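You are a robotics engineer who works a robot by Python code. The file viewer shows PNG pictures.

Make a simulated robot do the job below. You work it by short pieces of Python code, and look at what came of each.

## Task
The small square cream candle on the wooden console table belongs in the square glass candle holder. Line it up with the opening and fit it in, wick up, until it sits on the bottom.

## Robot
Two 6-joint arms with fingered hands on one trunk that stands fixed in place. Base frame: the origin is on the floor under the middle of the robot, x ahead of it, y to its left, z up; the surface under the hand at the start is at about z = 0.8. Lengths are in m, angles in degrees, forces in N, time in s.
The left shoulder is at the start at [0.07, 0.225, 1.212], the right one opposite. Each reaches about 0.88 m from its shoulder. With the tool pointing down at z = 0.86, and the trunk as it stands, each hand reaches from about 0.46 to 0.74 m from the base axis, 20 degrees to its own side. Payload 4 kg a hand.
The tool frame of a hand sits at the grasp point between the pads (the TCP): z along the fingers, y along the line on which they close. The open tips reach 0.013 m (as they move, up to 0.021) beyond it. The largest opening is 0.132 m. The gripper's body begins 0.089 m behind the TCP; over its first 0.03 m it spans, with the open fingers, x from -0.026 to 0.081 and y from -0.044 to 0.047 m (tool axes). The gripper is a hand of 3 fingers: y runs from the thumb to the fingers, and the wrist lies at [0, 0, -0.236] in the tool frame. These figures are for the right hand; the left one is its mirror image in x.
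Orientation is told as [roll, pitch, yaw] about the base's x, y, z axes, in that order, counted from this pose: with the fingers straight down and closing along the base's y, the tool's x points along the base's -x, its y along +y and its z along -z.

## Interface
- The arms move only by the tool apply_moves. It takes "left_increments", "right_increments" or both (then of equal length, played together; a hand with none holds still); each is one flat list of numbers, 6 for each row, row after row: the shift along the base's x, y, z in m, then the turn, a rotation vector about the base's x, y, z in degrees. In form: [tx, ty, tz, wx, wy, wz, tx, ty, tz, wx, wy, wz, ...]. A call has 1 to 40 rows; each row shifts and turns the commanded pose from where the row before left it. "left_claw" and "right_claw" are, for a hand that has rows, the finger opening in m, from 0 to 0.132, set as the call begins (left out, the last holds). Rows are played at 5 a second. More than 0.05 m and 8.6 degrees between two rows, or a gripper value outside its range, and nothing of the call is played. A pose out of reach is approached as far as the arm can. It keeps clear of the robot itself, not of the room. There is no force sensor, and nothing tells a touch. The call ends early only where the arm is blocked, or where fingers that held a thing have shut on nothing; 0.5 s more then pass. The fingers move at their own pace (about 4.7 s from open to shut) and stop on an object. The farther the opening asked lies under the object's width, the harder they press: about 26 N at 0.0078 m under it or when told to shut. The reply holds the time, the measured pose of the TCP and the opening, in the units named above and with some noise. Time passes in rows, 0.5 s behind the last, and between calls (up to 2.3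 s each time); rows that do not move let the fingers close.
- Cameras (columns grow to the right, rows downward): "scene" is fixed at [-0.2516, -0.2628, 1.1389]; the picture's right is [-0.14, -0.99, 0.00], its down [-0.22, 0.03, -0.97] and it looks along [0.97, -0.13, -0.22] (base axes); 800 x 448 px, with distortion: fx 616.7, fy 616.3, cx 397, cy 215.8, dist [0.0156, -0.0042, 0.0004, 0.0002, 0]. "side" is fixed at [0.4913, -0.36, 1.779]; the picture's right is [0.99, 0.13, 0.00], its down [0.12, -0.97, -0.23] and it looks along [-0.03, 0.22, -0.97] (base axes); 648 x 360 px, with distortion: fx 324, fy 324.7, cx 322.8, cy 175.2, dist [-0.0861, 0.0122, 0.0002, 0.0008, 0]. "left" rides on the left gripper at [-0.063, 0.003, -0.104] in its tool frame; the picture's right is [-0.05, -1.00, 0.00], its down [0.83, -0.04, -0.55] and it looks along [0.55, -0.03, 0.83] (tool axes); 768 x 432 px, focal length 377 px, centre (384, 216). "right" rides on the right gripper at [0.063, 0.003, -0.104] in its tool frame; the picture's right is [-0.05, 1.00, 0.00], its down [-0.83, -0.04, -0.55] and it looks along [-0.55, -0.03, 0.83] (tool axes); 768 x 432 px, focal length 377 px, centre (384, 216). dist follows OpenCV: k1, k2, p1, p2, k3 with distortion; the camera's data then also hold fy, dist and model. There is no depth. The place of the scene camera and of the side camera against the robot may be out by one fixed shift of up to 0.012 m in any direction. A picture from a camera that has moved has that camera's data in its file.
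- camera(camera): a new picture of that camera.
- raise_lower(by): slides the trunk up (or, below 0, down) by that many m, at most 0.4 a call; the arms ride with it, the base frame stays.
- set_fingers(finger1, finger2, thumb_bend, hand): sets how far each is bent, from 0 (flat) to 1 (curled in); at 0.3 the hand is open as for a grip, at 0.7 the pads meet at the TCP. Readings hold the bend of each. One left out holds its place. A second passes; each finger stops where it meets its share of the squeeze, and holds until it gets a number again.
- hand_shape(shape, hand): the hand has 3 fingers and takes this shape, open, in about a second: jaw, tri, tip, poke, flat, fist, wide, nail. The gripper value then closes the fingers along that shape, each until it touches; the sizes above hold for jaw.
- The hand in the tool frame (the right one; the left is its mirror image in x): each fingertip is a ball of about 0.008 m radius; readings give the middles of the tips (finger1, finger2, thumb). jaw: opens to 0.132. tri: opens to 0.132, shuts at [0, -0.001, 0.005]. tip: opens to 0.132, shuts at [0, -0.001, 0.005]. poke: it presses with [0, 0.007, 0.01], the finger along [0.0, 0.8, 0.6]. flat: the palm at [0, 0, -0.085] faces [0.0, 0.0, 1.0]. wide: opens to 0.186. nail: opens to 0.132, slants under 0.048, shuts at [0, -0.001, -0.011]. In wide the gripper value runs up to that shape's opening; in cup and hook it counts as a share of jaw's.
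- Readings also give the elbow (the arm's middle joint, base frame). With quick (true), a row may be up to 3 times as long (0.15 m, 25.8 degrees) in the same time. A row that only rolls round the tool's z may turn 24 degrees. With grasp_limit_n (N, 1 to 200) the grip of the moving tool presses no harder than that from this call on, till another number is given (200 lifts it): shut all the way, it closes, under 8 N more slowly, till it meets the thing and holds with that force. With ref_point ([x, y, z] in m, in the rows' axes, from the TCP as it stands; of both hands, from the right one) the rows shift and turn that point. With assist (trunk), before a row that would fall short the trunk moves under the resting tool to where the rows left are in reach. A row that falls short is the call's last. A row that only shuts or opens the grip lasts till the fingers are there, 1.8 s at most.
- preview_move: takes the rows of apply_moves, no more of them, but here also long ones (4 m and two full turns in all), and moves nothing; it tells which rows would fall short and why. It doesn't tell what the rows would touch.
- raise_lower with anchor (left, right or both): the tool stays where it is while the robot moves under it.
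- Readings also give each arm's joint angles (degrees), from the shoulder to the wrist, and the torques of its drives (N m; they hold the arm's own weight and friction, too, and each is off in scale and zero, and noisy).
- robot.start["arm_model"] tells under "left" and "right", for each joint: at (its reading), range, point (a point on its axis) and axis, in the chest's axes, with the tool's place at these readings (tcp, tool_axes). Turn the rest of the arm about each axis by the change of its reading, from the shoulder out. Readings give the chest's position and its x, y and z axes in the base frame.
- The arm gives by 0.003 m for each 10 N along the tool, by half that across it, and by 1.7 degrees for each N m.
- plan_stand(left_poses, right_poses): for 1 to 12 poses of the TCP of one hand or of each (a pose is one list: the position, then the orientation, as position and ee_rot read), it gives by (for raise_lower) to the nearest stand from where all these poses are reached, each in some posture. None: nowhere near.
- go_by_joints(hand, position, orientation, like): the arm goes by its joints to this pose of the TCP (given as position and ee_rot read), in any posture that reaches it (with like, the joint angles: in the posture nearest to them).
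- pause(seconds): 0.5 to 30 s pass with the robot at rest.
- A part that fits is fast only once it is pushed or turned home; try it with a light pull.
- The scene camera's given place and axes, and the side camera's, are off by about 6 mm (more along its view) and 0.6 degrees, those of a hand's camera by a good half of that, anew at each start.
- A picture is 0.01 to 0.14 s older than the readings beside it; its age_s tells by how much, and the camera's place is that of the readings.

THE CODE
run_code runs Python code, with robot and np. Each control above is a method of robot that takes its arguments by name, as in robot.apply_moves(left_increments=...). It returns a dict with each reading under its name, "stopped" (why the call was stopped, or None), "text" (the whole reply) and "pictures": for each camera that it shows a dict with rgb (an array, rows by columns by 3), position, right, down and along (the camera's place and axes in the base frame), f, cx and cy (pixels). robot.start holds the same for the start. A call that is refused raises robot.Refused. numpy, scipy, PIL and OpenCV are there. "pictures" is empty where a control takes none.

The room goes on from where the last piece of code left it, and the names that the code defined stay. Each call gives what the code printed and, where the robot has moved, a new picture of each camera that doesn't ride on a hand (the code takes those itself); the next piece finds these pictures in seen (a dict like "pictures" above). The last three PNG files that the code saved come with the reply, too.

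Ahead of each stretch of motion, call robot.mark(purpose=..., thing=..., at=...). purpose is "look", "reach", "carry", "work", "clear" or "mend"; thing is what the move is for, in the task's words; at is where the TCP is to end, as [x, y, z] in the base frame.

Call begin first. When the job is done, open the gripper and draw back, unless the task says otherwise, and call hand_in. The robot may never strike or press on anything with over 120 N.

Request:
begin()

```text
The code runs in /workdir/runs/start0.
clock: 0.0
left_position: [0.6599, 0.2255, 1.0252]
left_ee_rot: [0.0, 0.0, 0.0]
left_gripper_width: 0.1318
left_shape: jaw
left_bend: [0.3, 0.3, 0.3]
left_fingertips: [[-0.0116, 0.0744, 0.0048], [0.012, 0.0745, 0.0048], [0.0002, -0.0746, 0.0041]]
left_joint angles: [129.3, 0.0, 0.0, 66.6, -0.1, -61.7, 90.1]
left_joint torques: [16.44, 1.21, -1.24, -5.05, 0.16, 0.01, -0.02]
left_elbow: [0.3406, 0.2255, 1.3897]
right_position: [0.6593, -0.2248, 0.9382]
right_ee_rot: [0.0, 0.1, 0.0]
right_gripper_width: 0.132
right_shape: jaw
right_bend: [0.3, 0.3, 0.3]
right_fingertips: [[0.0119, 0.0739, 0.0046], [-0.0118, 0.0743, 0.0054], [-0.0001, -0.0744, 0.004]]
right_joint angles: [120.9, 0.0, 0.0, 67.1, 0.0, -52.8, -90.0]
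right_joint torques: [19.1, 0.95, 0.17, -6.77, 0.07, 0.13, 0.02]
right_elbow: [0.3619, -0.2243, 1.352]
trunk travel left (down, up): [-0.745, 0.095]
chest position: [0.0246, 0.0004, 1.2112]
chest axes: [[0.9998, 0.0, -0.0193], [0.0, 1.0, 0.0], [0.0193, 0.0, 0.9998]]
at 0 s; pictures: scene, side
```

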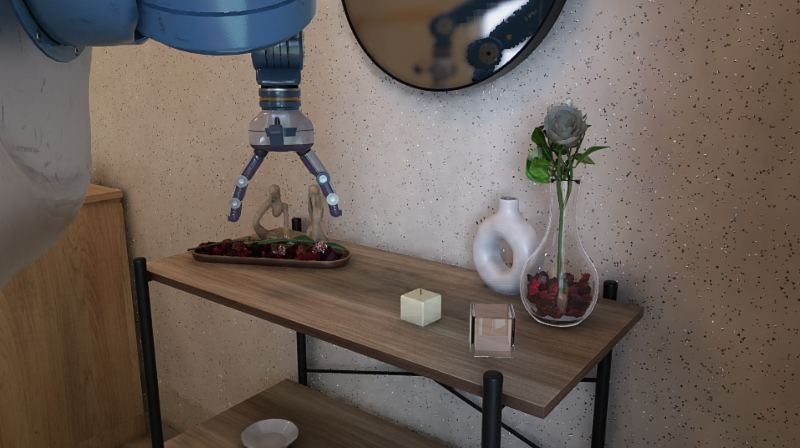

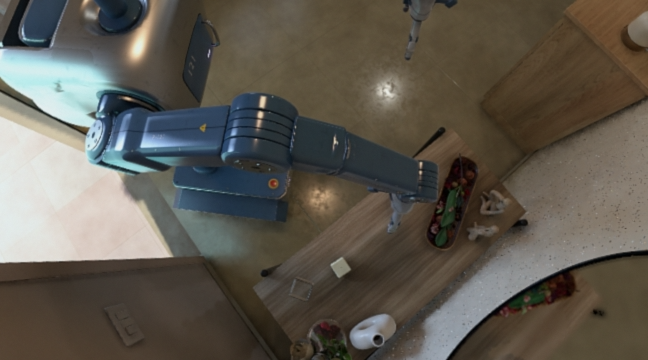

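```python
from PIL import Image
import cv2, json
print(robot.start.keys())
P=robot.start['pictures']
for k,v in P.items():
    print(k,{a:(b if a!='rgb' else b.shape) for a,b in v.items()})
def crop(p,box,s,name):
    im=Image.fromarray(np.asarray(p['rgb']).astype(np.uint8)).crop(box)
    im=im.resize((im.width*s,im.height*s),Image.BICUBIC); im.save(name)
crop(P['scene'],(380,260,540,380),7,'a.png')
crop(P['side'],(270,240,370,320),10,'b.png')
r=robot.camera(camera='right')
R0=r['pictures']['right']
Image.fromarray(R0['rgb']).save('c.png')
print({a:(b if a!='rgb' else b.shape) for a,b in R0.items()})
print(robot.start['arm_model'])
```

```text
dict_keys(['stopped', 'text', 'clock', 'left_position', 'left_ee_rot', 'left_gripper_width', 'left_shape', 'left_bend', 'left_fingertips', 'left_joint angles', 'left_joint torques', 'left_elbow', 'right_position', 'right_ee_rot', 'right_gripper_width', 'right_shape', 'right_bend', 'right_fingertips', 'right_joint angles', 'right_joint torques', 'right_elbow', 'trunk travel left (down, up)', 'chest position', 'chest axes', 'pictures', 'arm_model'])
scene {'position': array([-0.2516, -0.2628,  1.1389]), 'right': array([-0.1365, -0.9906,  0.    ]), 'down': array([-0.2217,  0.0306, -0.9746]), 'along': array([ 0.9655, -0.133 , -0.2238]), 'f': 616.7, 'cx': 397.0, 'cy': 215.8, 'fy': 616.3, 'dist': array([ 0.0156, -0.0042,  0.0004,  0.0002,  0.    ]), 'model': 'radial', 'age_s': 0.092, 'rgb': (448, 800, 3)}
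right {'position': array([ 0.5973, -0.2209,  1.0439]), 'right': array([ 0.0538,  0.9985, -0.    ]), 'down': array([ 0.8319, -0.0447,  0.5532]), 'along': array([ 0.5523, -0.0298, -0.8331]), 'f': 377.4, 'cx': 384.0, 'cy': 216.0, 'age_s': 0.104, 'rgb': (432, 768, 3)}
left {'position': array([0.7208, 0.2279, 1.1277]), 'right': array([ 0.0523, -0.9986, -0.0012]), 'down': array([-0.8298, -0.0441,  0.5563]), 'along': array([-0.5556, -0.0281, -0.831 ]), 'f': 377.4, 'cx': 384.0, 'cy': 216.0, 'age_s': 0.079, 'rgb': (432, 768, 3)}
side {'position': array([ 0.4913, -0.36  ,  1.779 ]), 'right': array([0.992 , 0.1259, 0.    ]), 'down': array([ 0.1227, -0.9665, -0.2253]), 'along': array([-0.0284,  0.2235, -0.9743]), 'f': 324.0, 'cx': 322.8, 'cy': 175.2, 'fy': 324.7, 'dist': array([-0.0861,  0.0122,  0.0002,  0.0008,  0.    ]), 'model': 'radial', 'age_s': 0.086, 'rgb': (360, 648, 3)}
{'position': array([ 0.5973, -0.2209,  1.0439]), 'right': array([ 0.0538,  0.9985, -0.    ]), 'down': array([ 0.8319, -0.0447,  0.5532]), 'along': array([ 0.5523, -0.0298, -0.8331]), 'f': 377.4, 'cx': 384.0, 'cy': 216.0, 'age_s': 0.104, 'rgb': (432, 768, 3)}
{'left': {'at': [129.33, 0.0, 0.0, 66.56, -0.06, -61.74, 90.07], 'range': [[-66.0, 170.0], [-23.0, 147.0], [0.0, 0.0], [2.0, 144.0], [-164.0, 164.0], [-115.0, 115.0], [-172.0, 172.0]], 'point': [[0.0466, 0.155, 0.0013], [0.0466, 0.225, 0.0013], [0.1202, 0.225, 0.0641], [0.3115, 0.225, 0.1877], [0.4159, 0.225, 0.17], [0.6098, 0.225, 0.0749], [0.6118, 0.225, 0.02]], 'axis': [[0.0, -1.0, 0.0], [-0.6487, 0.0, 0.7611], [0.0, 0.0, 0.0], [0.0, 1.0, 0.0], [-0.8979, 0.0, 0.4402], [-0.0005, -1.0, -0.0009], [-0.0375, -0.0009, 0.9993]], 'slides': [False, False, False, False, False, False, False], 'tcp': [0.6186, 0.2252, -0.1612], 'tool_axes': [[-0.9993, -0.0007, -0.0375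], [-0.0007, 1.0, 0.0009], [0.0375, 0.0009, -0.9993]]}, 'right': {'at': [120.89, 0.0, 0.0, 67.1, 0.01, -52.8, -90.0], 'range': [[-66.0, 170.0], [-23.0, 147.0], [0.0, 0.0], [2.0, 144.0], [-164.0, 164.0], [-115.0, 115.0], [-172.0, 172.0]], 'point': [[0.0466, -0.155, 0.0013], [0.0466, -0.225, 0.0013], [0.1286, -0.225, 0.0526], [0.336, -0.225, 0.1468], [0.4364, -0.225, 0.113], [0.613, -0.225, -0.0112], [0.615, -0.225, -0.0661]], 'axis': [[0.0, -1.0, 0.0], [0.5299, 0.0, -0.848], [0.0, 0.0, 0.0], [0.0, 1.0, 0.0], [0.8181, 0.0, -0.5751], [0.0, -1.0, -0.0001], [0.0366, 0.0001, -0.9993]], 'slides': [False, False, False, False, False, False, False], 'tcp': [0.6216, -0.225, -0.2474], 'tool_axes': [[-0.9993, 0.0, -0.0366], [0.0, 1.0, 0.0001], [0.0366, 0.0001, -0.9993]]}}
at 0 s; pictures: a.png, b.png, c.png
```

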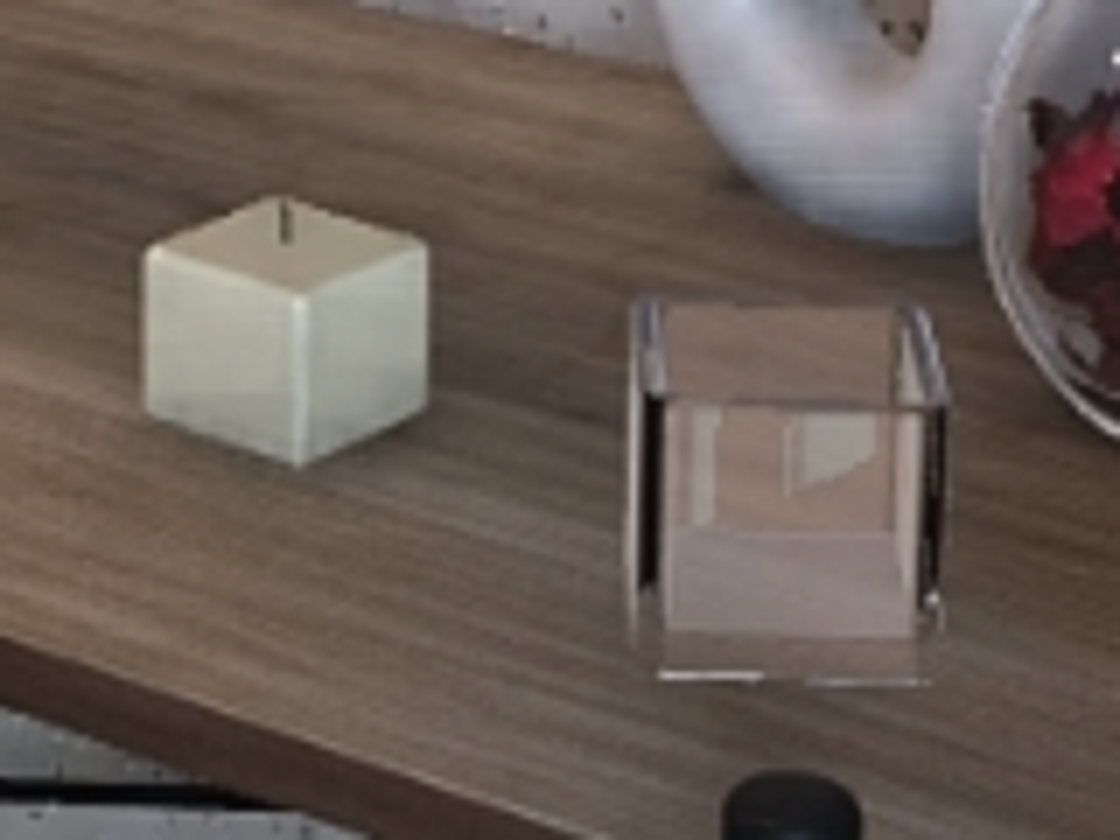

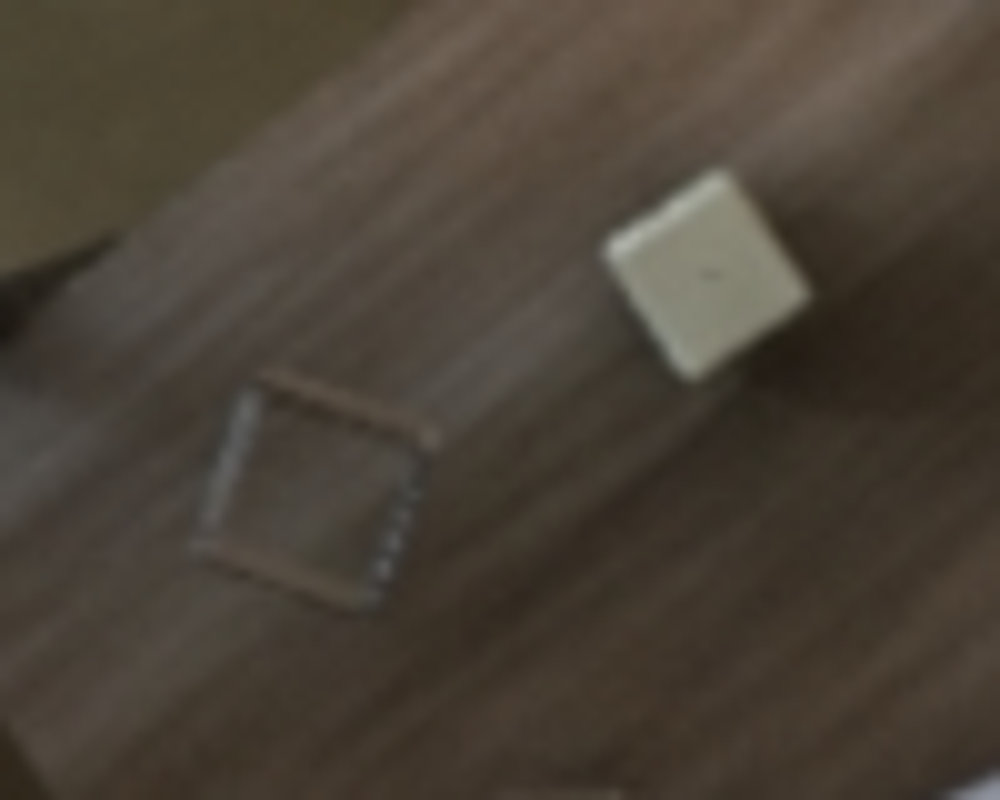

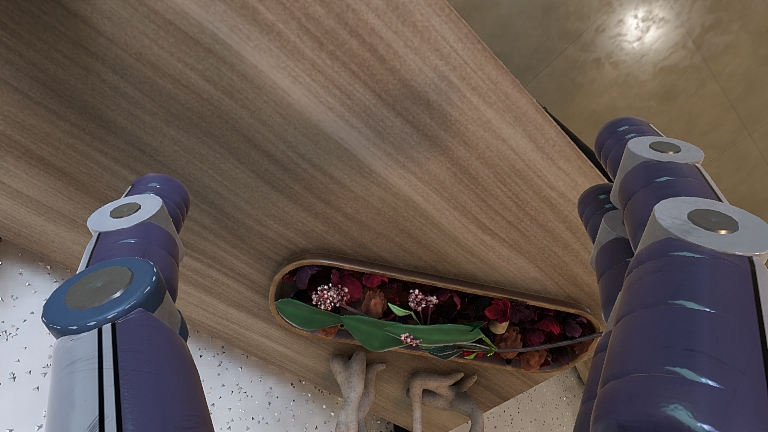

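```python
from scipy.optimize import least_squares
from scipy.spatial.transform import Rotation as Rot
def Rm(p):
    M=np.array([p['right'],p['down'],p['along']],float)
    u,s,vt=np.linalg.svd(M); return u@vt
def Km(p): return np.array([[p['f'],0,p['cx']],[0,p.get('fy',p['f']),p['cy']],[0,0,1.]])
def ray(p,uv):
    d=np.array(p.get('dist',np.zeros(5)),float)
    x=cv2.undistortPoints(np.array(uv,float).reshape(1,1,2),Km(p),d).ravel()
    v=Rm(p).T@np.array([x[0],x[1],1]); return v/np.linalg.norm(v)
def proj(p,X):
    X=np.atleast_2d(np.array(X,float))
    Xc=(X-p['position'])@Rm(p).T
    d=np.array(p.get('dist',np.zeros(5)),float)
    uv,_=cv2.projectPoints(Xc,np.zeros(3),np.zeros(3),Km(p),d)
    return uv.reshape(-1,2)
def onz(p,uv,z):
    v=ray(p,uv); return p['position']+v*(z-p['position'][2])/v[2]
def tri(obs):
    A=np.zeros((3,3));b=np.zeros(3)
    for p,uv in obs:
        v=ray(p,uv);M=np.eye(3)-np.outer(v,v);A+=M;b+=M@p['position']
    X=np.linalg.solve(A,b)
    return X,[np.round(proj(p,X)[0]-uv,1) for p,uv in obs]
sc=lambda u,v:np.array([380+(u+.5)/7-.5,260+(v+.5)/7-.5])
sd=lambda u,v:np.array([270+(u+.5)/10-.5,240+(v+.5)/10-.5])
S,D=P['scene'],P['side']
np.set_printoptions(precision=4,suppress=True)
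print('candle')
for a,b in [((300,295),(607,258)),((146,248),(722,180)),((283,196),(812,295)),((428,242),(692,384)),((286,243),(710,274))]:
    print(tri([(S,sc(*a)),(D,sd(*b))]))
print('holder')
for a,b in [((630,395),(252,375)),((640,298),(440,437)),((925,305),(378,618)),((950,405),(192,550))]:
    print(tri([(S,sc(*a)),(D,sd(*b))]))
print('table corners')
print(tri([(S,(545,407)),(D,(253,289))]))
print(tri([(S,(146,262)),(D,(451,129))]))
for z in (0.79,0.8,0.81):
    print(z,onz(S,sc(300,468),z),onz(S,sc(144,410),z),onz(S,sc(430,403),z),onz(S,sc(630,678),z),onz(S,sc(942,686),z))
```

```text
candle
(array([ 0.517 , -0.4013,  0.8414]), [array([-1.3,  0. ]), array([-0.2,  0.6])])
(array([ 0.5467, -0.3759,  0.8414]), [array([-1.2,  0. ]), array([-0.2,  0.6])])
(array([ 0.5751, -0.4062,  0.8407]), [array([-2.6,  0. ]), array([-0.4,  1.3])])
(array([ 0.5448, -0.4323,  0.8405]), [array([-1.2,  0. ]), array([-0.2,  0.6])])
(array([ 0.5461, -0.4028,  0.8413]), [array([-1.9,  0. ]), array([-0.3,  0.9])])
holder
(array([ 0.4238, -0.443 ,  0.8563]), [array([-0.5,  0. ]), array([-0.1,  0.2])])
(array([ 0.4766, -0.4557,  0.8531]), [array([-2.6,  0.2]), array([-0.4,  1.2])])
(array([ 0.4658, -0.5057,  0.8531]), [array([-3. ,  0.3]), array([-0.6,  1.3])])
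(array([ 0.4133, -0.4936,  0.8557]), [array([-2.6,  0.2]), array([-0.5,  1.1])])
table corners
(array([ 0.3045, -0.4961,  0.8009]), [array([ 1.1, -0.1]), array([ 0.2, -0.4])])
(array([0.8511, 0.0481, 0.8174]), [array([-7.8, -1.9]), array([-0.1,  4.2])])
0.79 [ 0.5537 -0.4102  0.79  ] [ 0.5882 -0.3831  0.79  ] [ 0.5838 -0.4433  0.79  ] [ 0.4518 -0.4525  0.79  ] [ 0.4411 -0.5074  0.79  ]
0.8 [ 0.5307 -0.4059  0.8   ] [ 0.5641 -0.3797  0.8   ] [ 0.5599 -0.4381  0.8   ] [ 0.4316 -0.4471  0.8   ] [ 0.4213 -0.5004  0.8   ]
0.81 [ 0.5076 -0.4017  0.81  ] [ 0.5401 -0.3762  0.81  ] [ 0.5359 -0.4329  0.81  ] [ 0.4115 -0.4416  0.81  ] [ 0.4014 -0.4934  0.81  ]
at 0 s; pictures: none, as the robot has not moved
```

```python
crop(P['scene'],(460,90,640,340),4,'a.png')
crop(P['side'],(260,280,420,360),7,'b.png')
print('white vase top',tri([(S,(509,199)),(D,(378,340))]))
print('glass vase base',onz(S,(559,316),0.805), proj(D,onz(S,(559,316),0.805)))
vb=onz(S,(559,316),0.805)
for uv in [(565,125),(566,180),(530,170),(607,148)]:
    v=ray(S,uv); t=(vb[0]-S['position'][0])/v[0]; X=S['position']+t*v; print(uv,X,proj(D,X))
print(robot.plan_stand(right_poses=[[0.546,-0.404,0.93,0,0,-48.5],[0.546,-0.404,0.845,0,0,-48.5],[0.445,-0.474,0.92,0,0,-12.5],[0.445,-0.474,0.87,0,0,-12.5]]))
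print(robot.preview_move(right_increments=[0.546-0.6593,-0.404+0.2248,0,0,0,-48.5, 0,0,-0.09,0,0,0, 0,0,0.07,0,0,0, -0.101,-0.07,0,0,0,36, 0,0,-0.05,0,0,0])['text'])
crop(P['scene'],(210,90,360,240),6,'c.png')
```

```text
white vase top (array([ 0.6487, -0.558 ,  0.951 ]), [array([-1.9,  0.3]), array([-0.4,  1.2])])
glass vase base [ 0.5297 -0.6018  0.805 ] [[325.5714 337.9707]]
(565, 125) [ 0.5297 -0.5937  1.0735] [[327.182  368.6134]]
(566, 180) [ 0.5297 -0.5998  1.0001] [[326.4109 359.8943]]
(530, 170) [ 0.5297 -0.5488  1.0147] [[329.3284 338.0275]]
(607, 148) [ 0.5297 -0.6545  1.0422] [[323.3986 393.529 ]]
{'stopped': None, 'text': 'by: -0.1', 'by': -0.1, 'pictures': {}}
every row is in reach
right fingertips at the last pose, as now bent (base frame): [[0.448, -0.399, 0.865], [0.471, -0.405, 0.865], [0.427, -0.547, 0.866]]
at 0 s; pictures: scene, side, a.png, b.png, c.png
```

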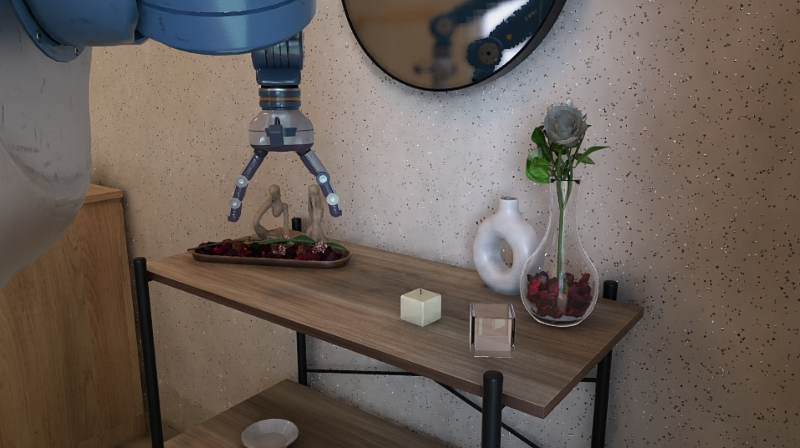

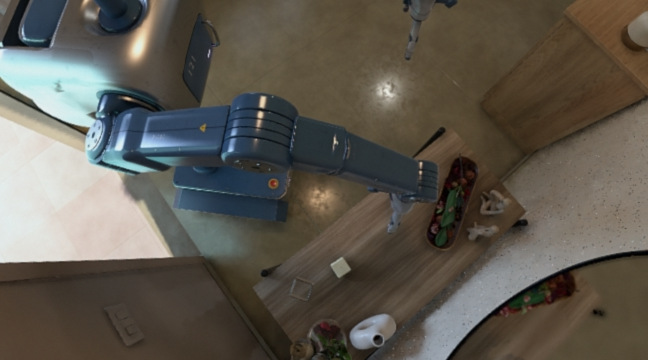

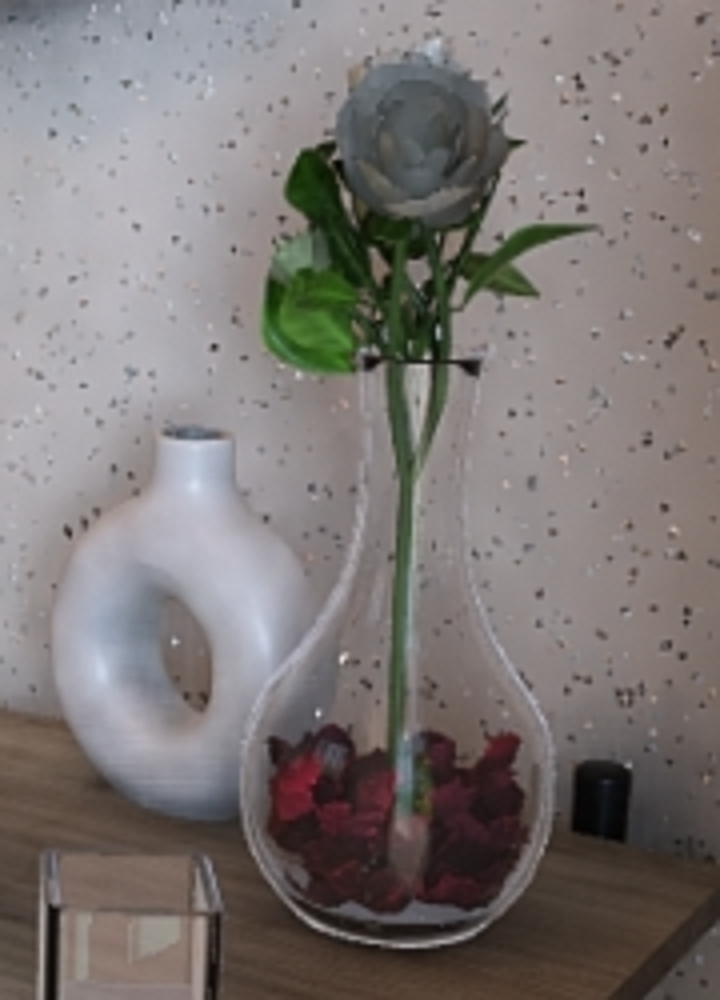

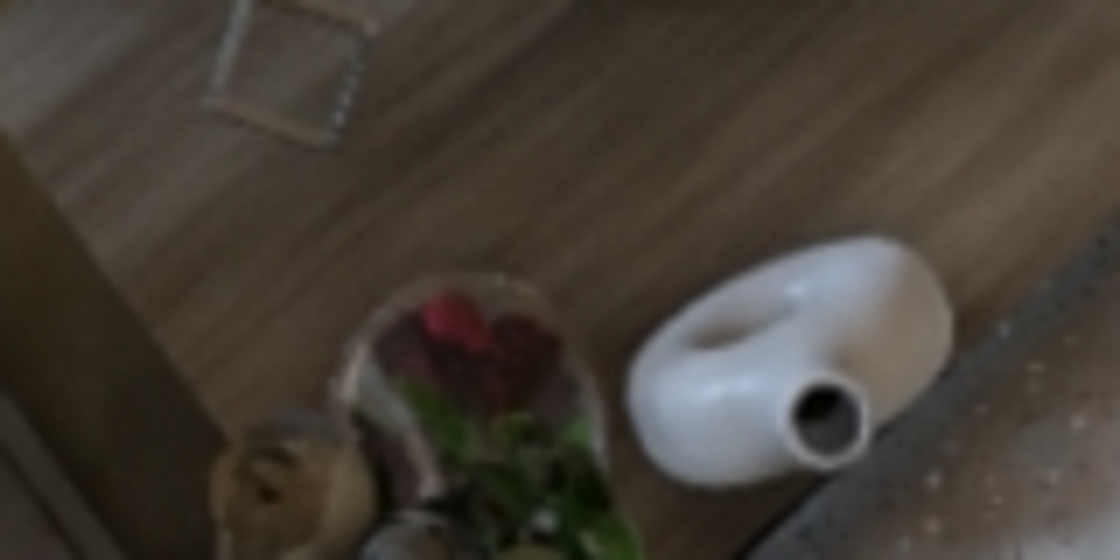

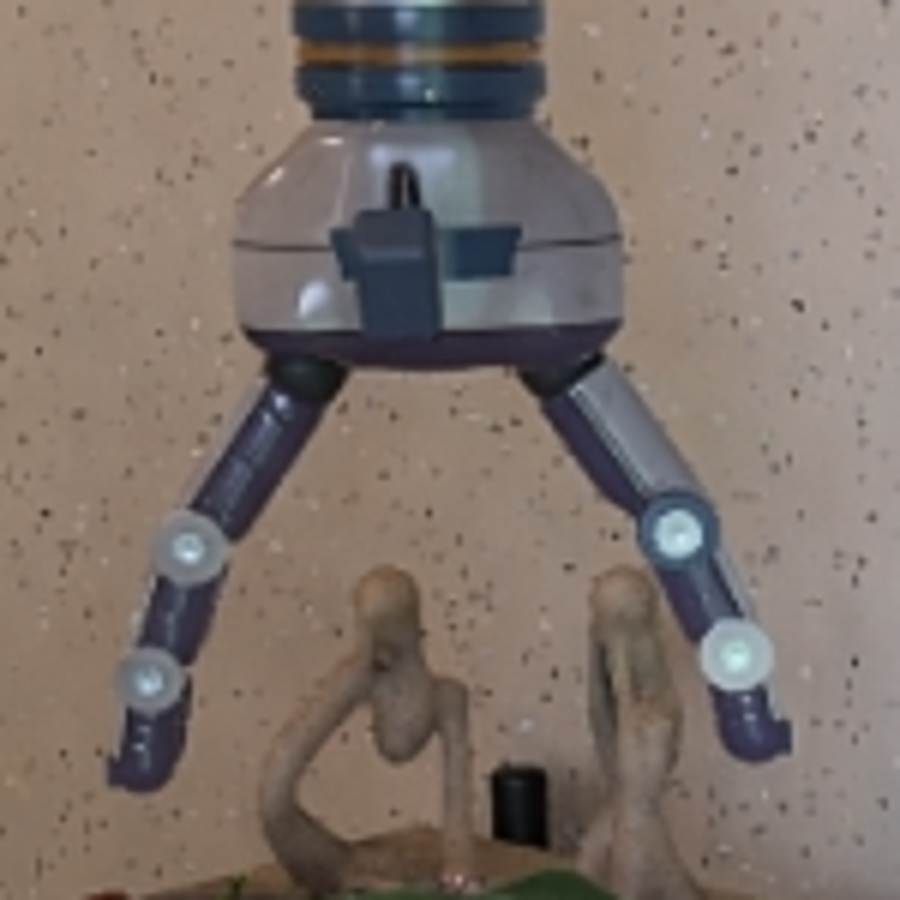

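```python
print('rose',tri([(S,(565,125)),(D,(302,350))]))
LOG=[]
def rows(d,w=(0,0,0),n=8):
    t=np.linspace(0,1,n+1); s=np.diff(t*t*(3-2*t))
    return [float(x) for k in s for x in np.r_[np.array(d)*k,np.array(w)*k]]
def show(r):
    print(r['stopped'],{k:r[k] for k in r if k.startswith('right_') or k in('clock','chest position')})
def snap(r,tag):
    e={'tag':tag,'r':r}
    for c in ('right','scene','side'):
        q=robot.camera(camera=c); e[c]=q['pictures'][c]
    LOG.append(e); return e
LOG.append({'tag':'start','r':robot.start,'right':R0,'scene':S,'side':D})
cmd=np.array(robot.start['right_position'],float); cyaw=0.
tgt=np.array([0.546,-0.404,0.905])
robot.mark(purpose='reach',thing='small square cream candle',at=tgt.tolist())
r=robot.apply_moves(right_increments=rows(tgt-cmd,(0,0,-48.5),10),right_claw=0.075)
cmd=tgt.copy(); cyaw=-48.5
show(r); e=snap(r,'hover')
Image.fromarray(e['right']['rgb']).resize((1536,864),Image.BICUBIC).save('a.png')
print({a:b for a,b in e['right'].items() if a!='rgb'})
```

```text
rose (array([ 0.4734, -0.5665,  1.0775]), [array([-2.6,  0.7]), array([-0.8,  1.5])])
None {'clock': 3.1, 'right_position': [0.5433, -0.4028, 0.907], 'right_ee_rot': [-0.2, 0.2, -48.4], 'right_gripper_width': 0.0742, 'right_shape': 'jaw', 'right_bend': [0.47, 0.47, 0.48], 'right_fingertips': [[0.0112, 0.0447, 0.0051], [-0.0121, 0.0451, 0.0048], [-0.0004, -0.0466, 0.0039]], 'right_joint angles': [132.3, 31.1, 0.0, 91.2, -31.6, -40.4, -40.8], 'right_joint torques': [15.96, -3.28, 0.17, -5.31, 0.01, 0.14, 0.07], 'right_elbow': [0.2975, -0.392, 1.3768], 'chest position': [0.0229, -0.0004, 1.2114]}
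{'position': array([ 0.506, -0.352,  1.011]), 'right': array([ 0.7812,  0.6242, -0.0014]), 'down': array([ 0.5212, -0.651 ,  0.5519]), 'along': array([ 0.3436, -0.4319, -0.8339]), 'f': 377.4, 'cx': 384.0, 'cy': 216.0, 'age_s': 0.078}
at 3 s; pictures: scene, side, a.png
```

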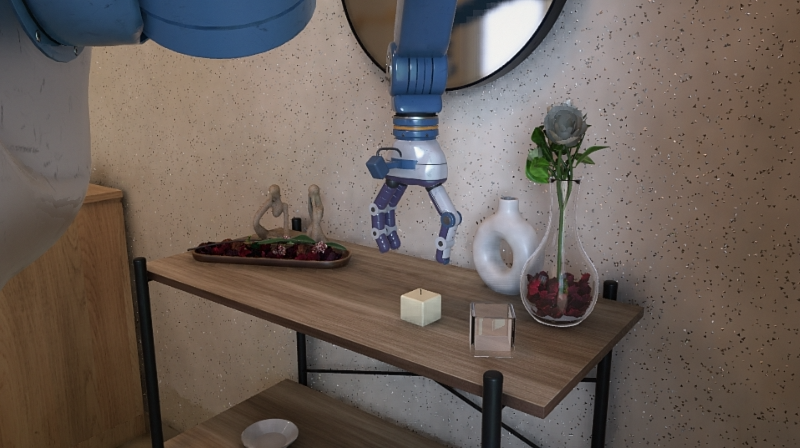

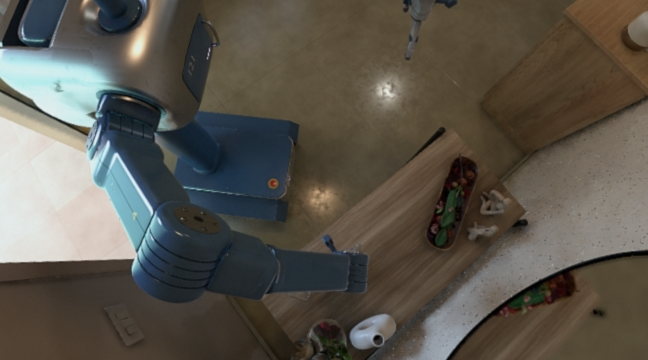

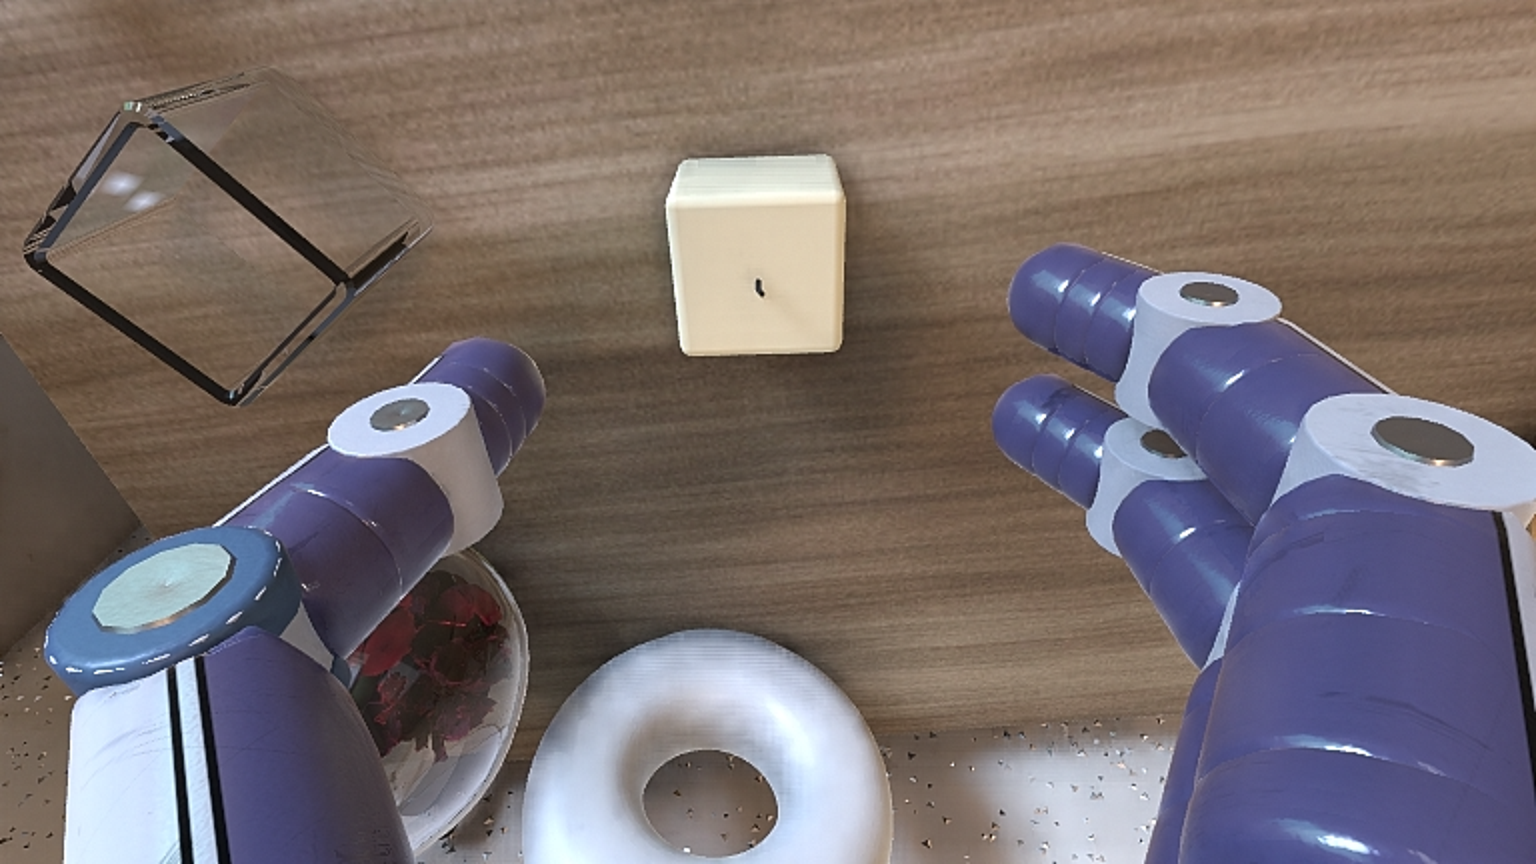

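```python
def avg(c,n=5):
    qs=[robot.camera(camera=c) for i in range(n)]
    ps=[q['pictures'][c] for q in qs]
    p=dict(ps[-1]); p['rgb']=np.mean([x['rgb'] for x in ps],0)
    for k in ('position','right','down','along'): p[k]=np.mean([x[k] for x in ps],0)
    return p,qs
H1,qs=avg('right'); print(qs[0].keys()); print([q['pictures']['right']['position'] for q in qs]); print(qs[0]['text'])
S1,_=avg('scene')
crop(H1,(0,20,230,215),6,'a.png')
crop(H1,(320,65,440,190),8,'b.png')
crop(S1,(360,190,530,370),6,'c.png')
```

```text
dict_keys(['stopped', 'text', 'taken', 'pictures'])
[array([ 0.506, -0.352,  1.011]), array([ 0.506, -0.352,  1.011]), array([ 0.506, -0.352,  1.011]), array([ 0.506, -0.352,  1.011]), array([ 0.506, -0.352,  1.011])]
taken
at 3 s; pictures: a.png, b.png, c.png
```

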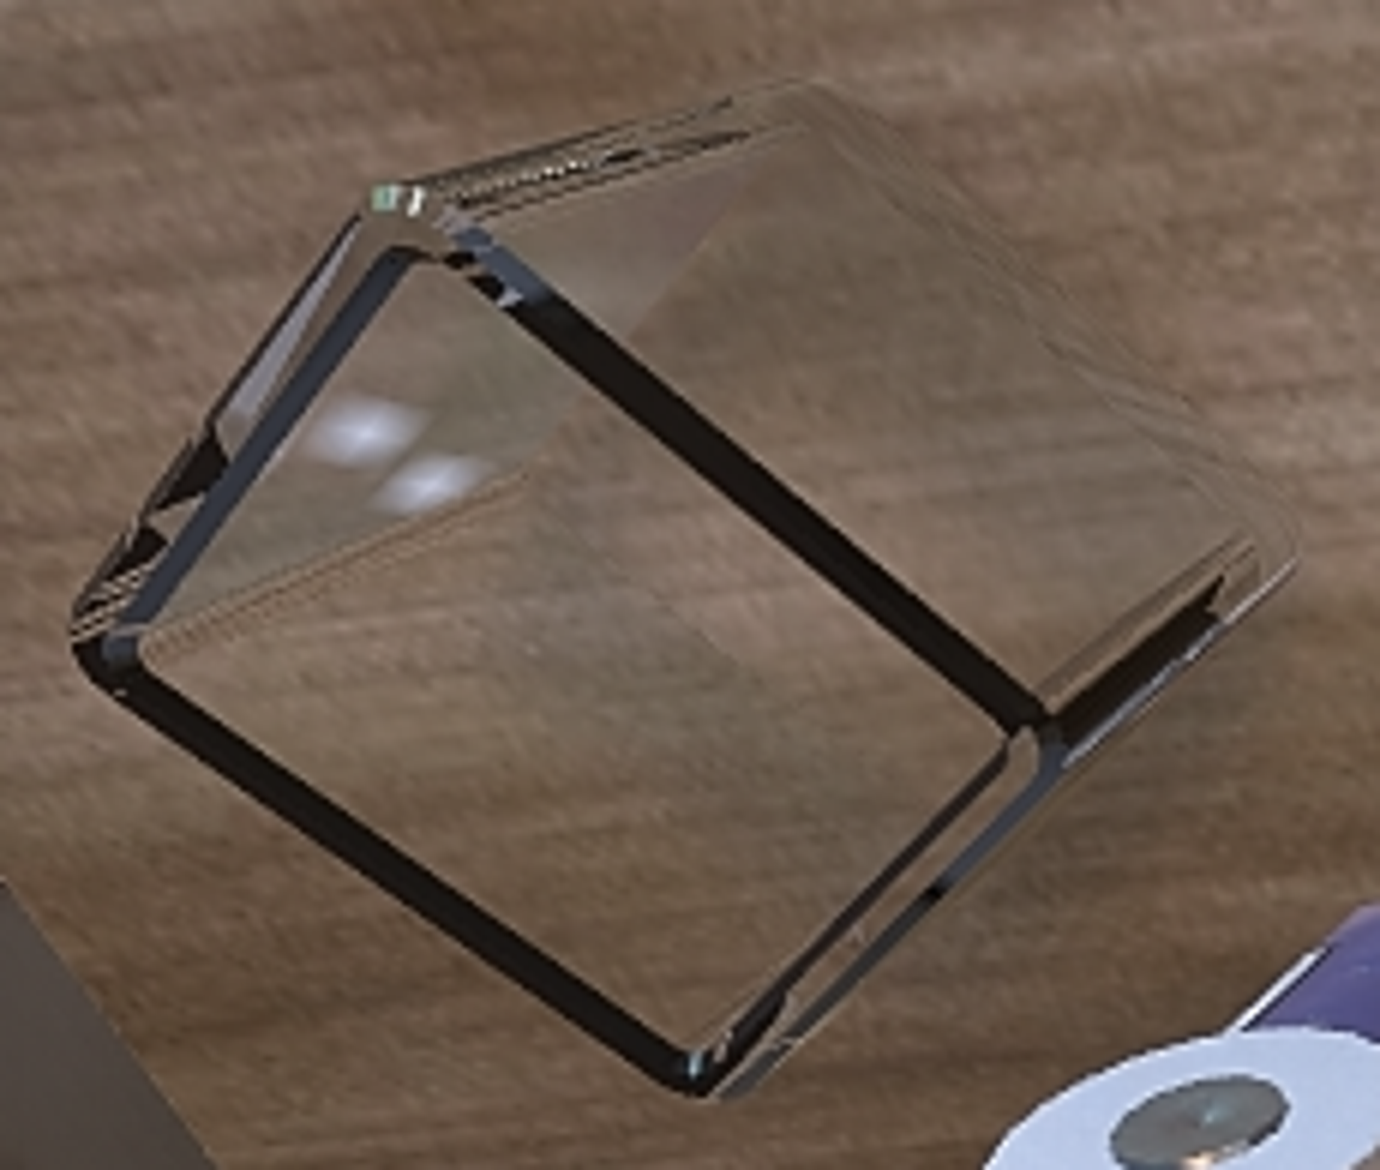

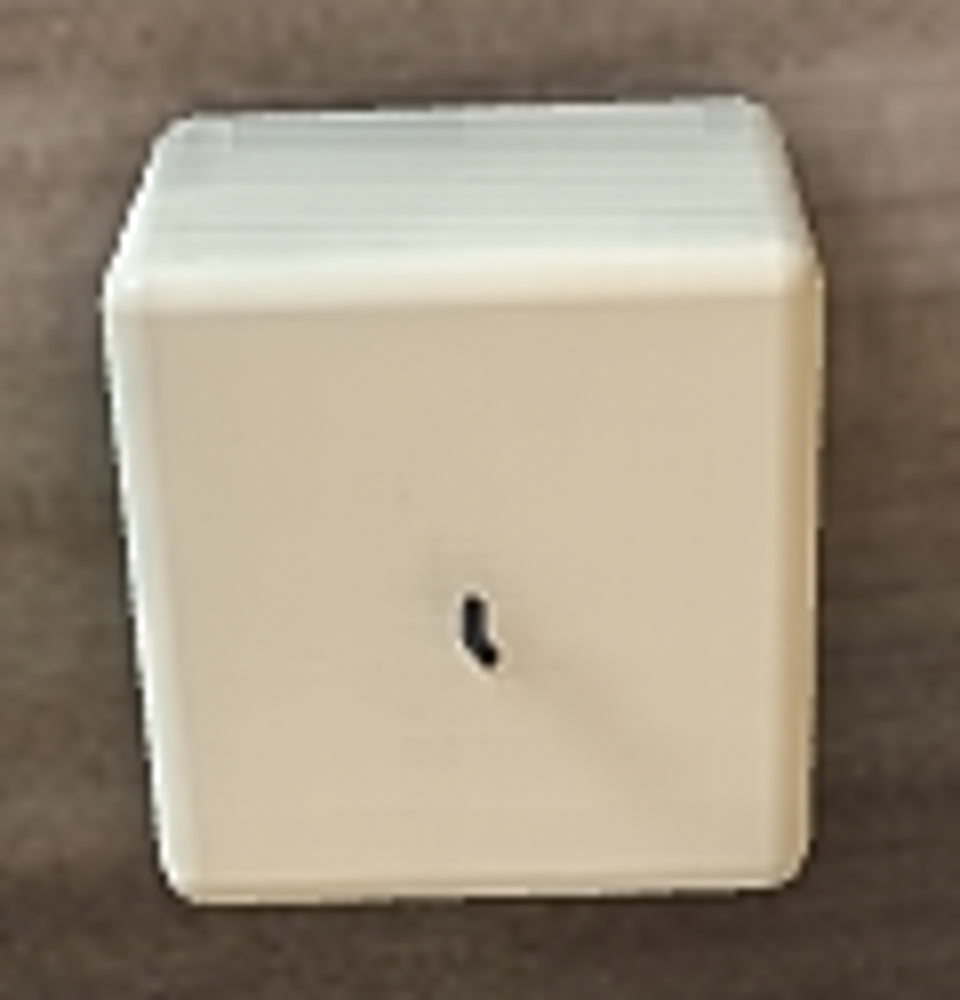

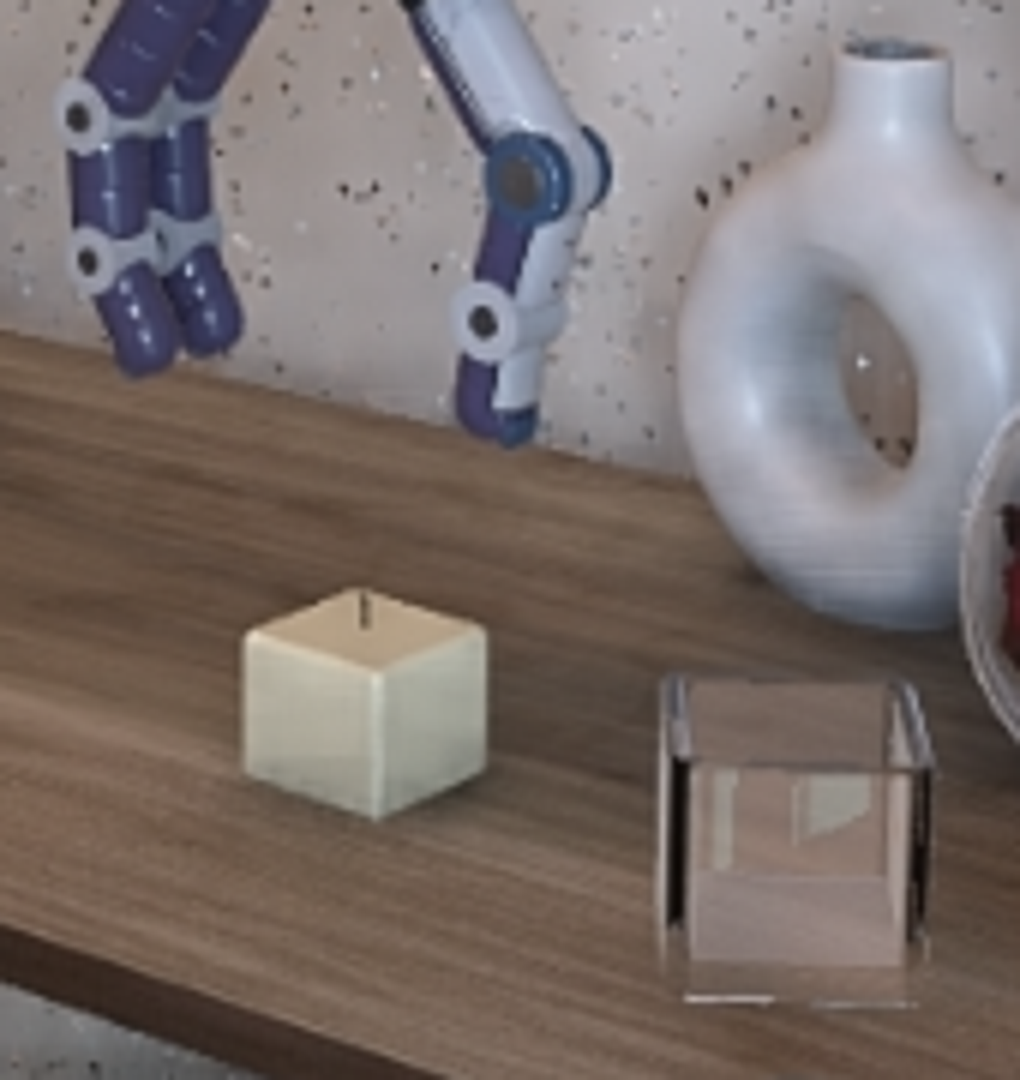

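```python
from PIL import ImageDraw
R_ref=np.diag([-1.,1,-1])
def toolR(r): return Rot.from_euler('xyz',r['right_ee_rot'],degrees=True).as_matrix()@R_ref
def tips(r): return np.array(r['right_position'])+np.array(r['right_fingertips'])@toolR(r).T
def overlay(p,box,s,name,pts=[],lines=[],gain=1):
    im=Image.fromarray(np.clip(np.asarray(p['rgb'])*gain,0,255).astype(np.uint8)).crop(box)
    im=im.resize((im.width*s,im.height*s),Image.BICUBIC); d=ImageDraw.Draw(im)
    f=lambda uv:((uv[0]-box[0]+.5)*s-.5,(uv[1]-box[1]+.5)*s-.5)
    for uv in pts:
        x,y=f(uv); d.ellipse([x-2,y-2,x+2,y+2],fill='red')
    for L in lines: d.line([f(u) for u in L],fill=(0,255,0),width=1)
    im.save(name)
def sph(p,X,rad):
    v=X-p['position'];L=np.linalg.norm(v);v=v/L
    a=np.cross(v,[0,0,1.]);a/=np.linalg.norm(a);b=np.cross(v,a)
    t=np.linspace(0,2*np.pi,60);k=rad/np.sqrt(1-(rad/L)**2)
    return proj(p,X+k*(np.outer(np.cos(t),a)+np.outer(np.sin(t),b)))
r1=LOG[1]['r']
overlay(H1,(190,100,600,280),3,'a.png',proj(H1,tips(r1)),[sph(H1,X,.008) for X in tips(r1)])
overlay(S1,(360,215,470,280),10,'b.png',proj(S1,tips(r1)),[sph(S1,X,.008) for X in tips(r1)])
overlay(S,(215,180,355,240),8,'c.png',proj(S,tips(robot.start)),[sph(S,X,.008) for X in tips(robot.start)])
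for e in LOG:
    print(toolR(e['r']).T@(e['right']['position']-e['r']['right_position']), Rm(e['right'])@toolR(e['r']))
hc=lambda u,v:np.array([320+(u+.5)/8-.5,65+(v+.5)/8-.5])
print(tri([(H1,hc(472,600)),(S,sc(286,243))]))
print(tri([(H1,hc(472,600)),(D,sd(710,274))]))
```

```text
[ 0.0622  0.0039 -0.1056] [[-0.0538  0.9986 -0.    ]
 [-0.8309 -0.0448 -0.5546]
 [-0.5538 -0.0298  0.8321]]
[ 0.0631  0.0055 -0.1038] [[-0.0519  0.9987 -0.0023]
 [-0.8309 -0.0444 -0.5546]
 [-0.554  -0.0269  0.8321]]
(array([ 0.5467, -0.4065,  0.8412]), [array([ 1.3, -1.5]), array([ 0.6, -0.2])])
(array([ 0.5439, -0.4005,  0.8597]), [array([4.4, 0.5]), array([-0.6,  0.3])])
at 3 s; pictures: a.png, b.png, c.png
```

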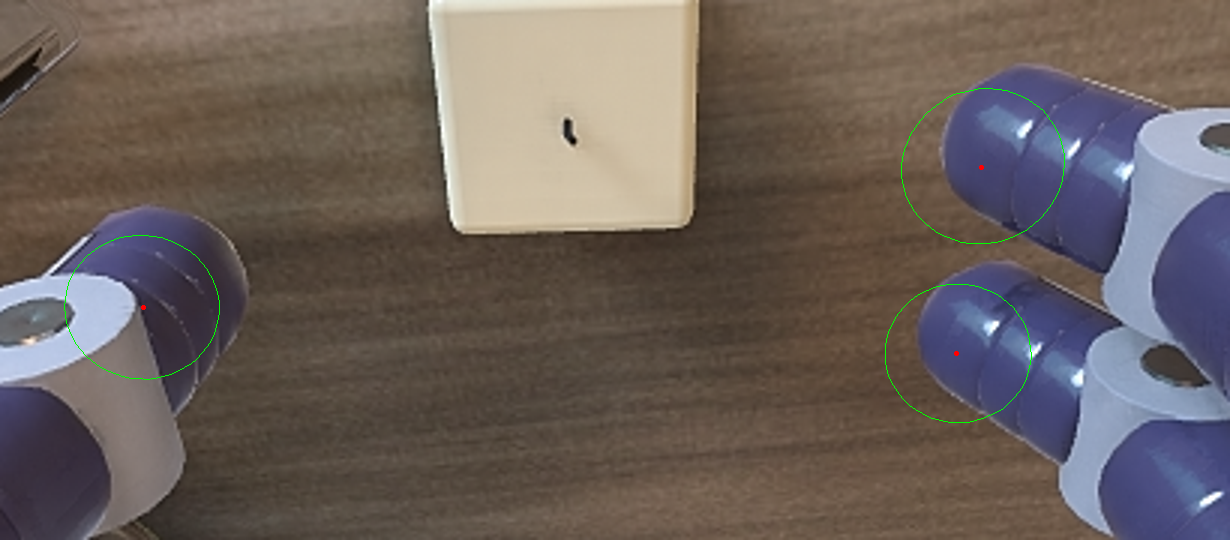

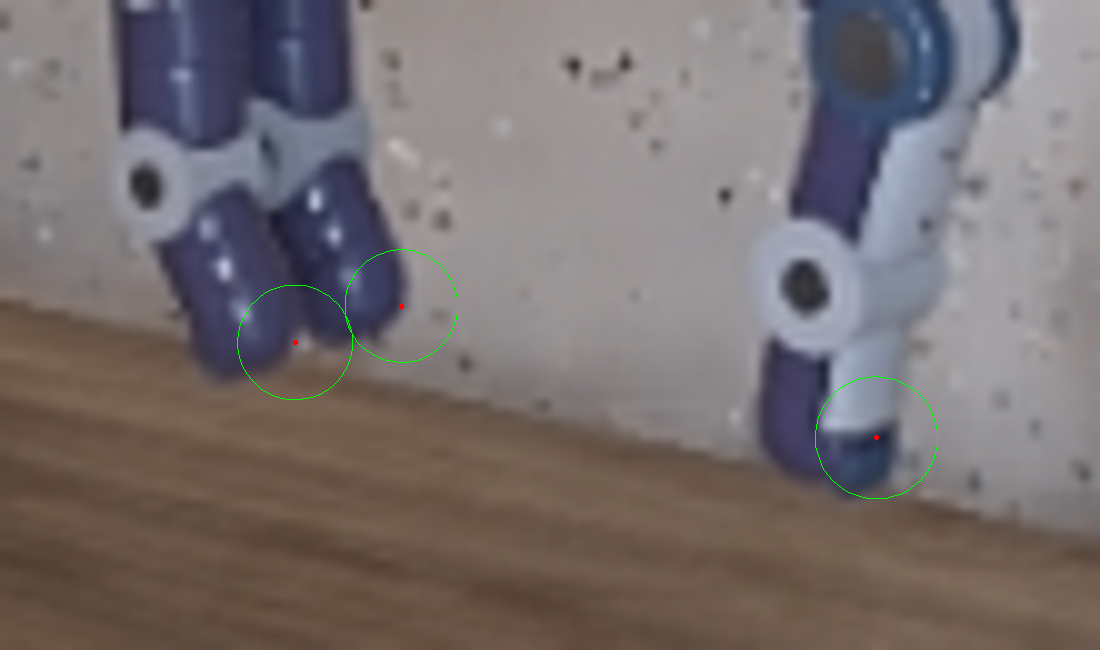

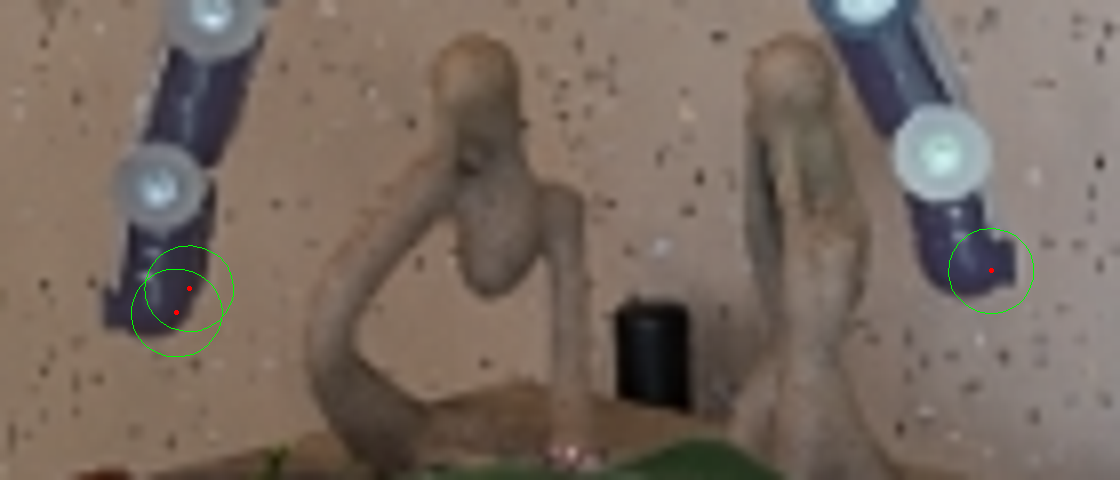

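```python
q=robot.preview_move(right_increments=[0,0,0,0,0,0]); print({k:v for k,v in q.items() if k!='pictures'})
q=robot.camera(camera='right'); print({a:(b.tolist() if hasattr(b,'tolist') else b) for a,b in q['pictures']['right'].items() if a!='rgb'})
r1b=robot.pause(seconds=0.5); show(r1b)
H1b,qs=avg('right',3); print({a:(b.tolist() if hasattr(b,'tolist') else b) for a,b in H1b.items() if a!='rgb'})
g=lambda p:np.asarray(p['rgb'],np.float32).mean(2)
print(cv2.phaseCorrelate(g(H1)[0:170,200:500],g(H1b)[0:170,200:500]))
crop(H1b,(480,110,600,260),7,'a.png')
crop(H1b,(190,155,290,255),8,'b.png')
```

```text
{'stopped': None, 'text': 'every row is in reach\nright fingertips at the last pose, as now bent (base frame): [[0.57, -0.365, 0.902], [0.586, -0.383, 0.902], [0.509, -0.435, 0.903]]', 'every row is in reach': '', 'right fingertips at the last pose, as now bent (base frame)': [[0.57, -0.365, 0.902], [0.586, -0.383, 0.902], [0.509, -0.435, 0.903]]}
{'position': [0.506, -0.352, 1.011], 'right': [0.7812, 0.6242, -0.0014], 'down': [0.5212, -0.651, 0.5519], 'along': [0.3436, -0.4319, -0.8339], 'f': 377.4, 'cx': 384.0, 'cy': 216.0, 'age_s': 0.078}
None {'clock': 3.6, 'right_position': [0.5434, -0.403, 0.9071], 'right_ee_rot': [-0.2, 0.2, -48.4], 'right_gripper_width': 0.0742, 'right_shape': 'jaw', 'right_bend': [0.47, 0.47, 0.48], 'right_fingertips': [[0.0112, 0.0447, 0.0051], [-0.0121, 0.0451, 0.0048], [-0.0004, -0.0466, 0.0039]], 'right_joint angles': [132.3, 31.1, 0.0, 91.2, -31.6, -40.5, -40.8], 'right_joint torques': [15.15, -3.83, 0.23, -5.31, 0.09, 0.12, 0.04], 'right_elbow': [0.2975, -0.392, 1.3768], 'chest position': [0.0229, -0.0005, 1.2114]}
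{'position': [0.5061, -0.3521, 1.0111], 'right': [0.7814, 0.6239, -0.0014], 'down': [0.5209, -0.6512, 0.552], 'along': [0.34349999999999997, -0.432, -0.8339], 'f': 377.4, 'cx': 384.0, 'cy': 216.0, 'age_s': 0.089}
((0.6169268700219277, -0.46670787381664525), 0.9498822393064146)
at 4 s; pictures: scene, side, a.png, b.png
```

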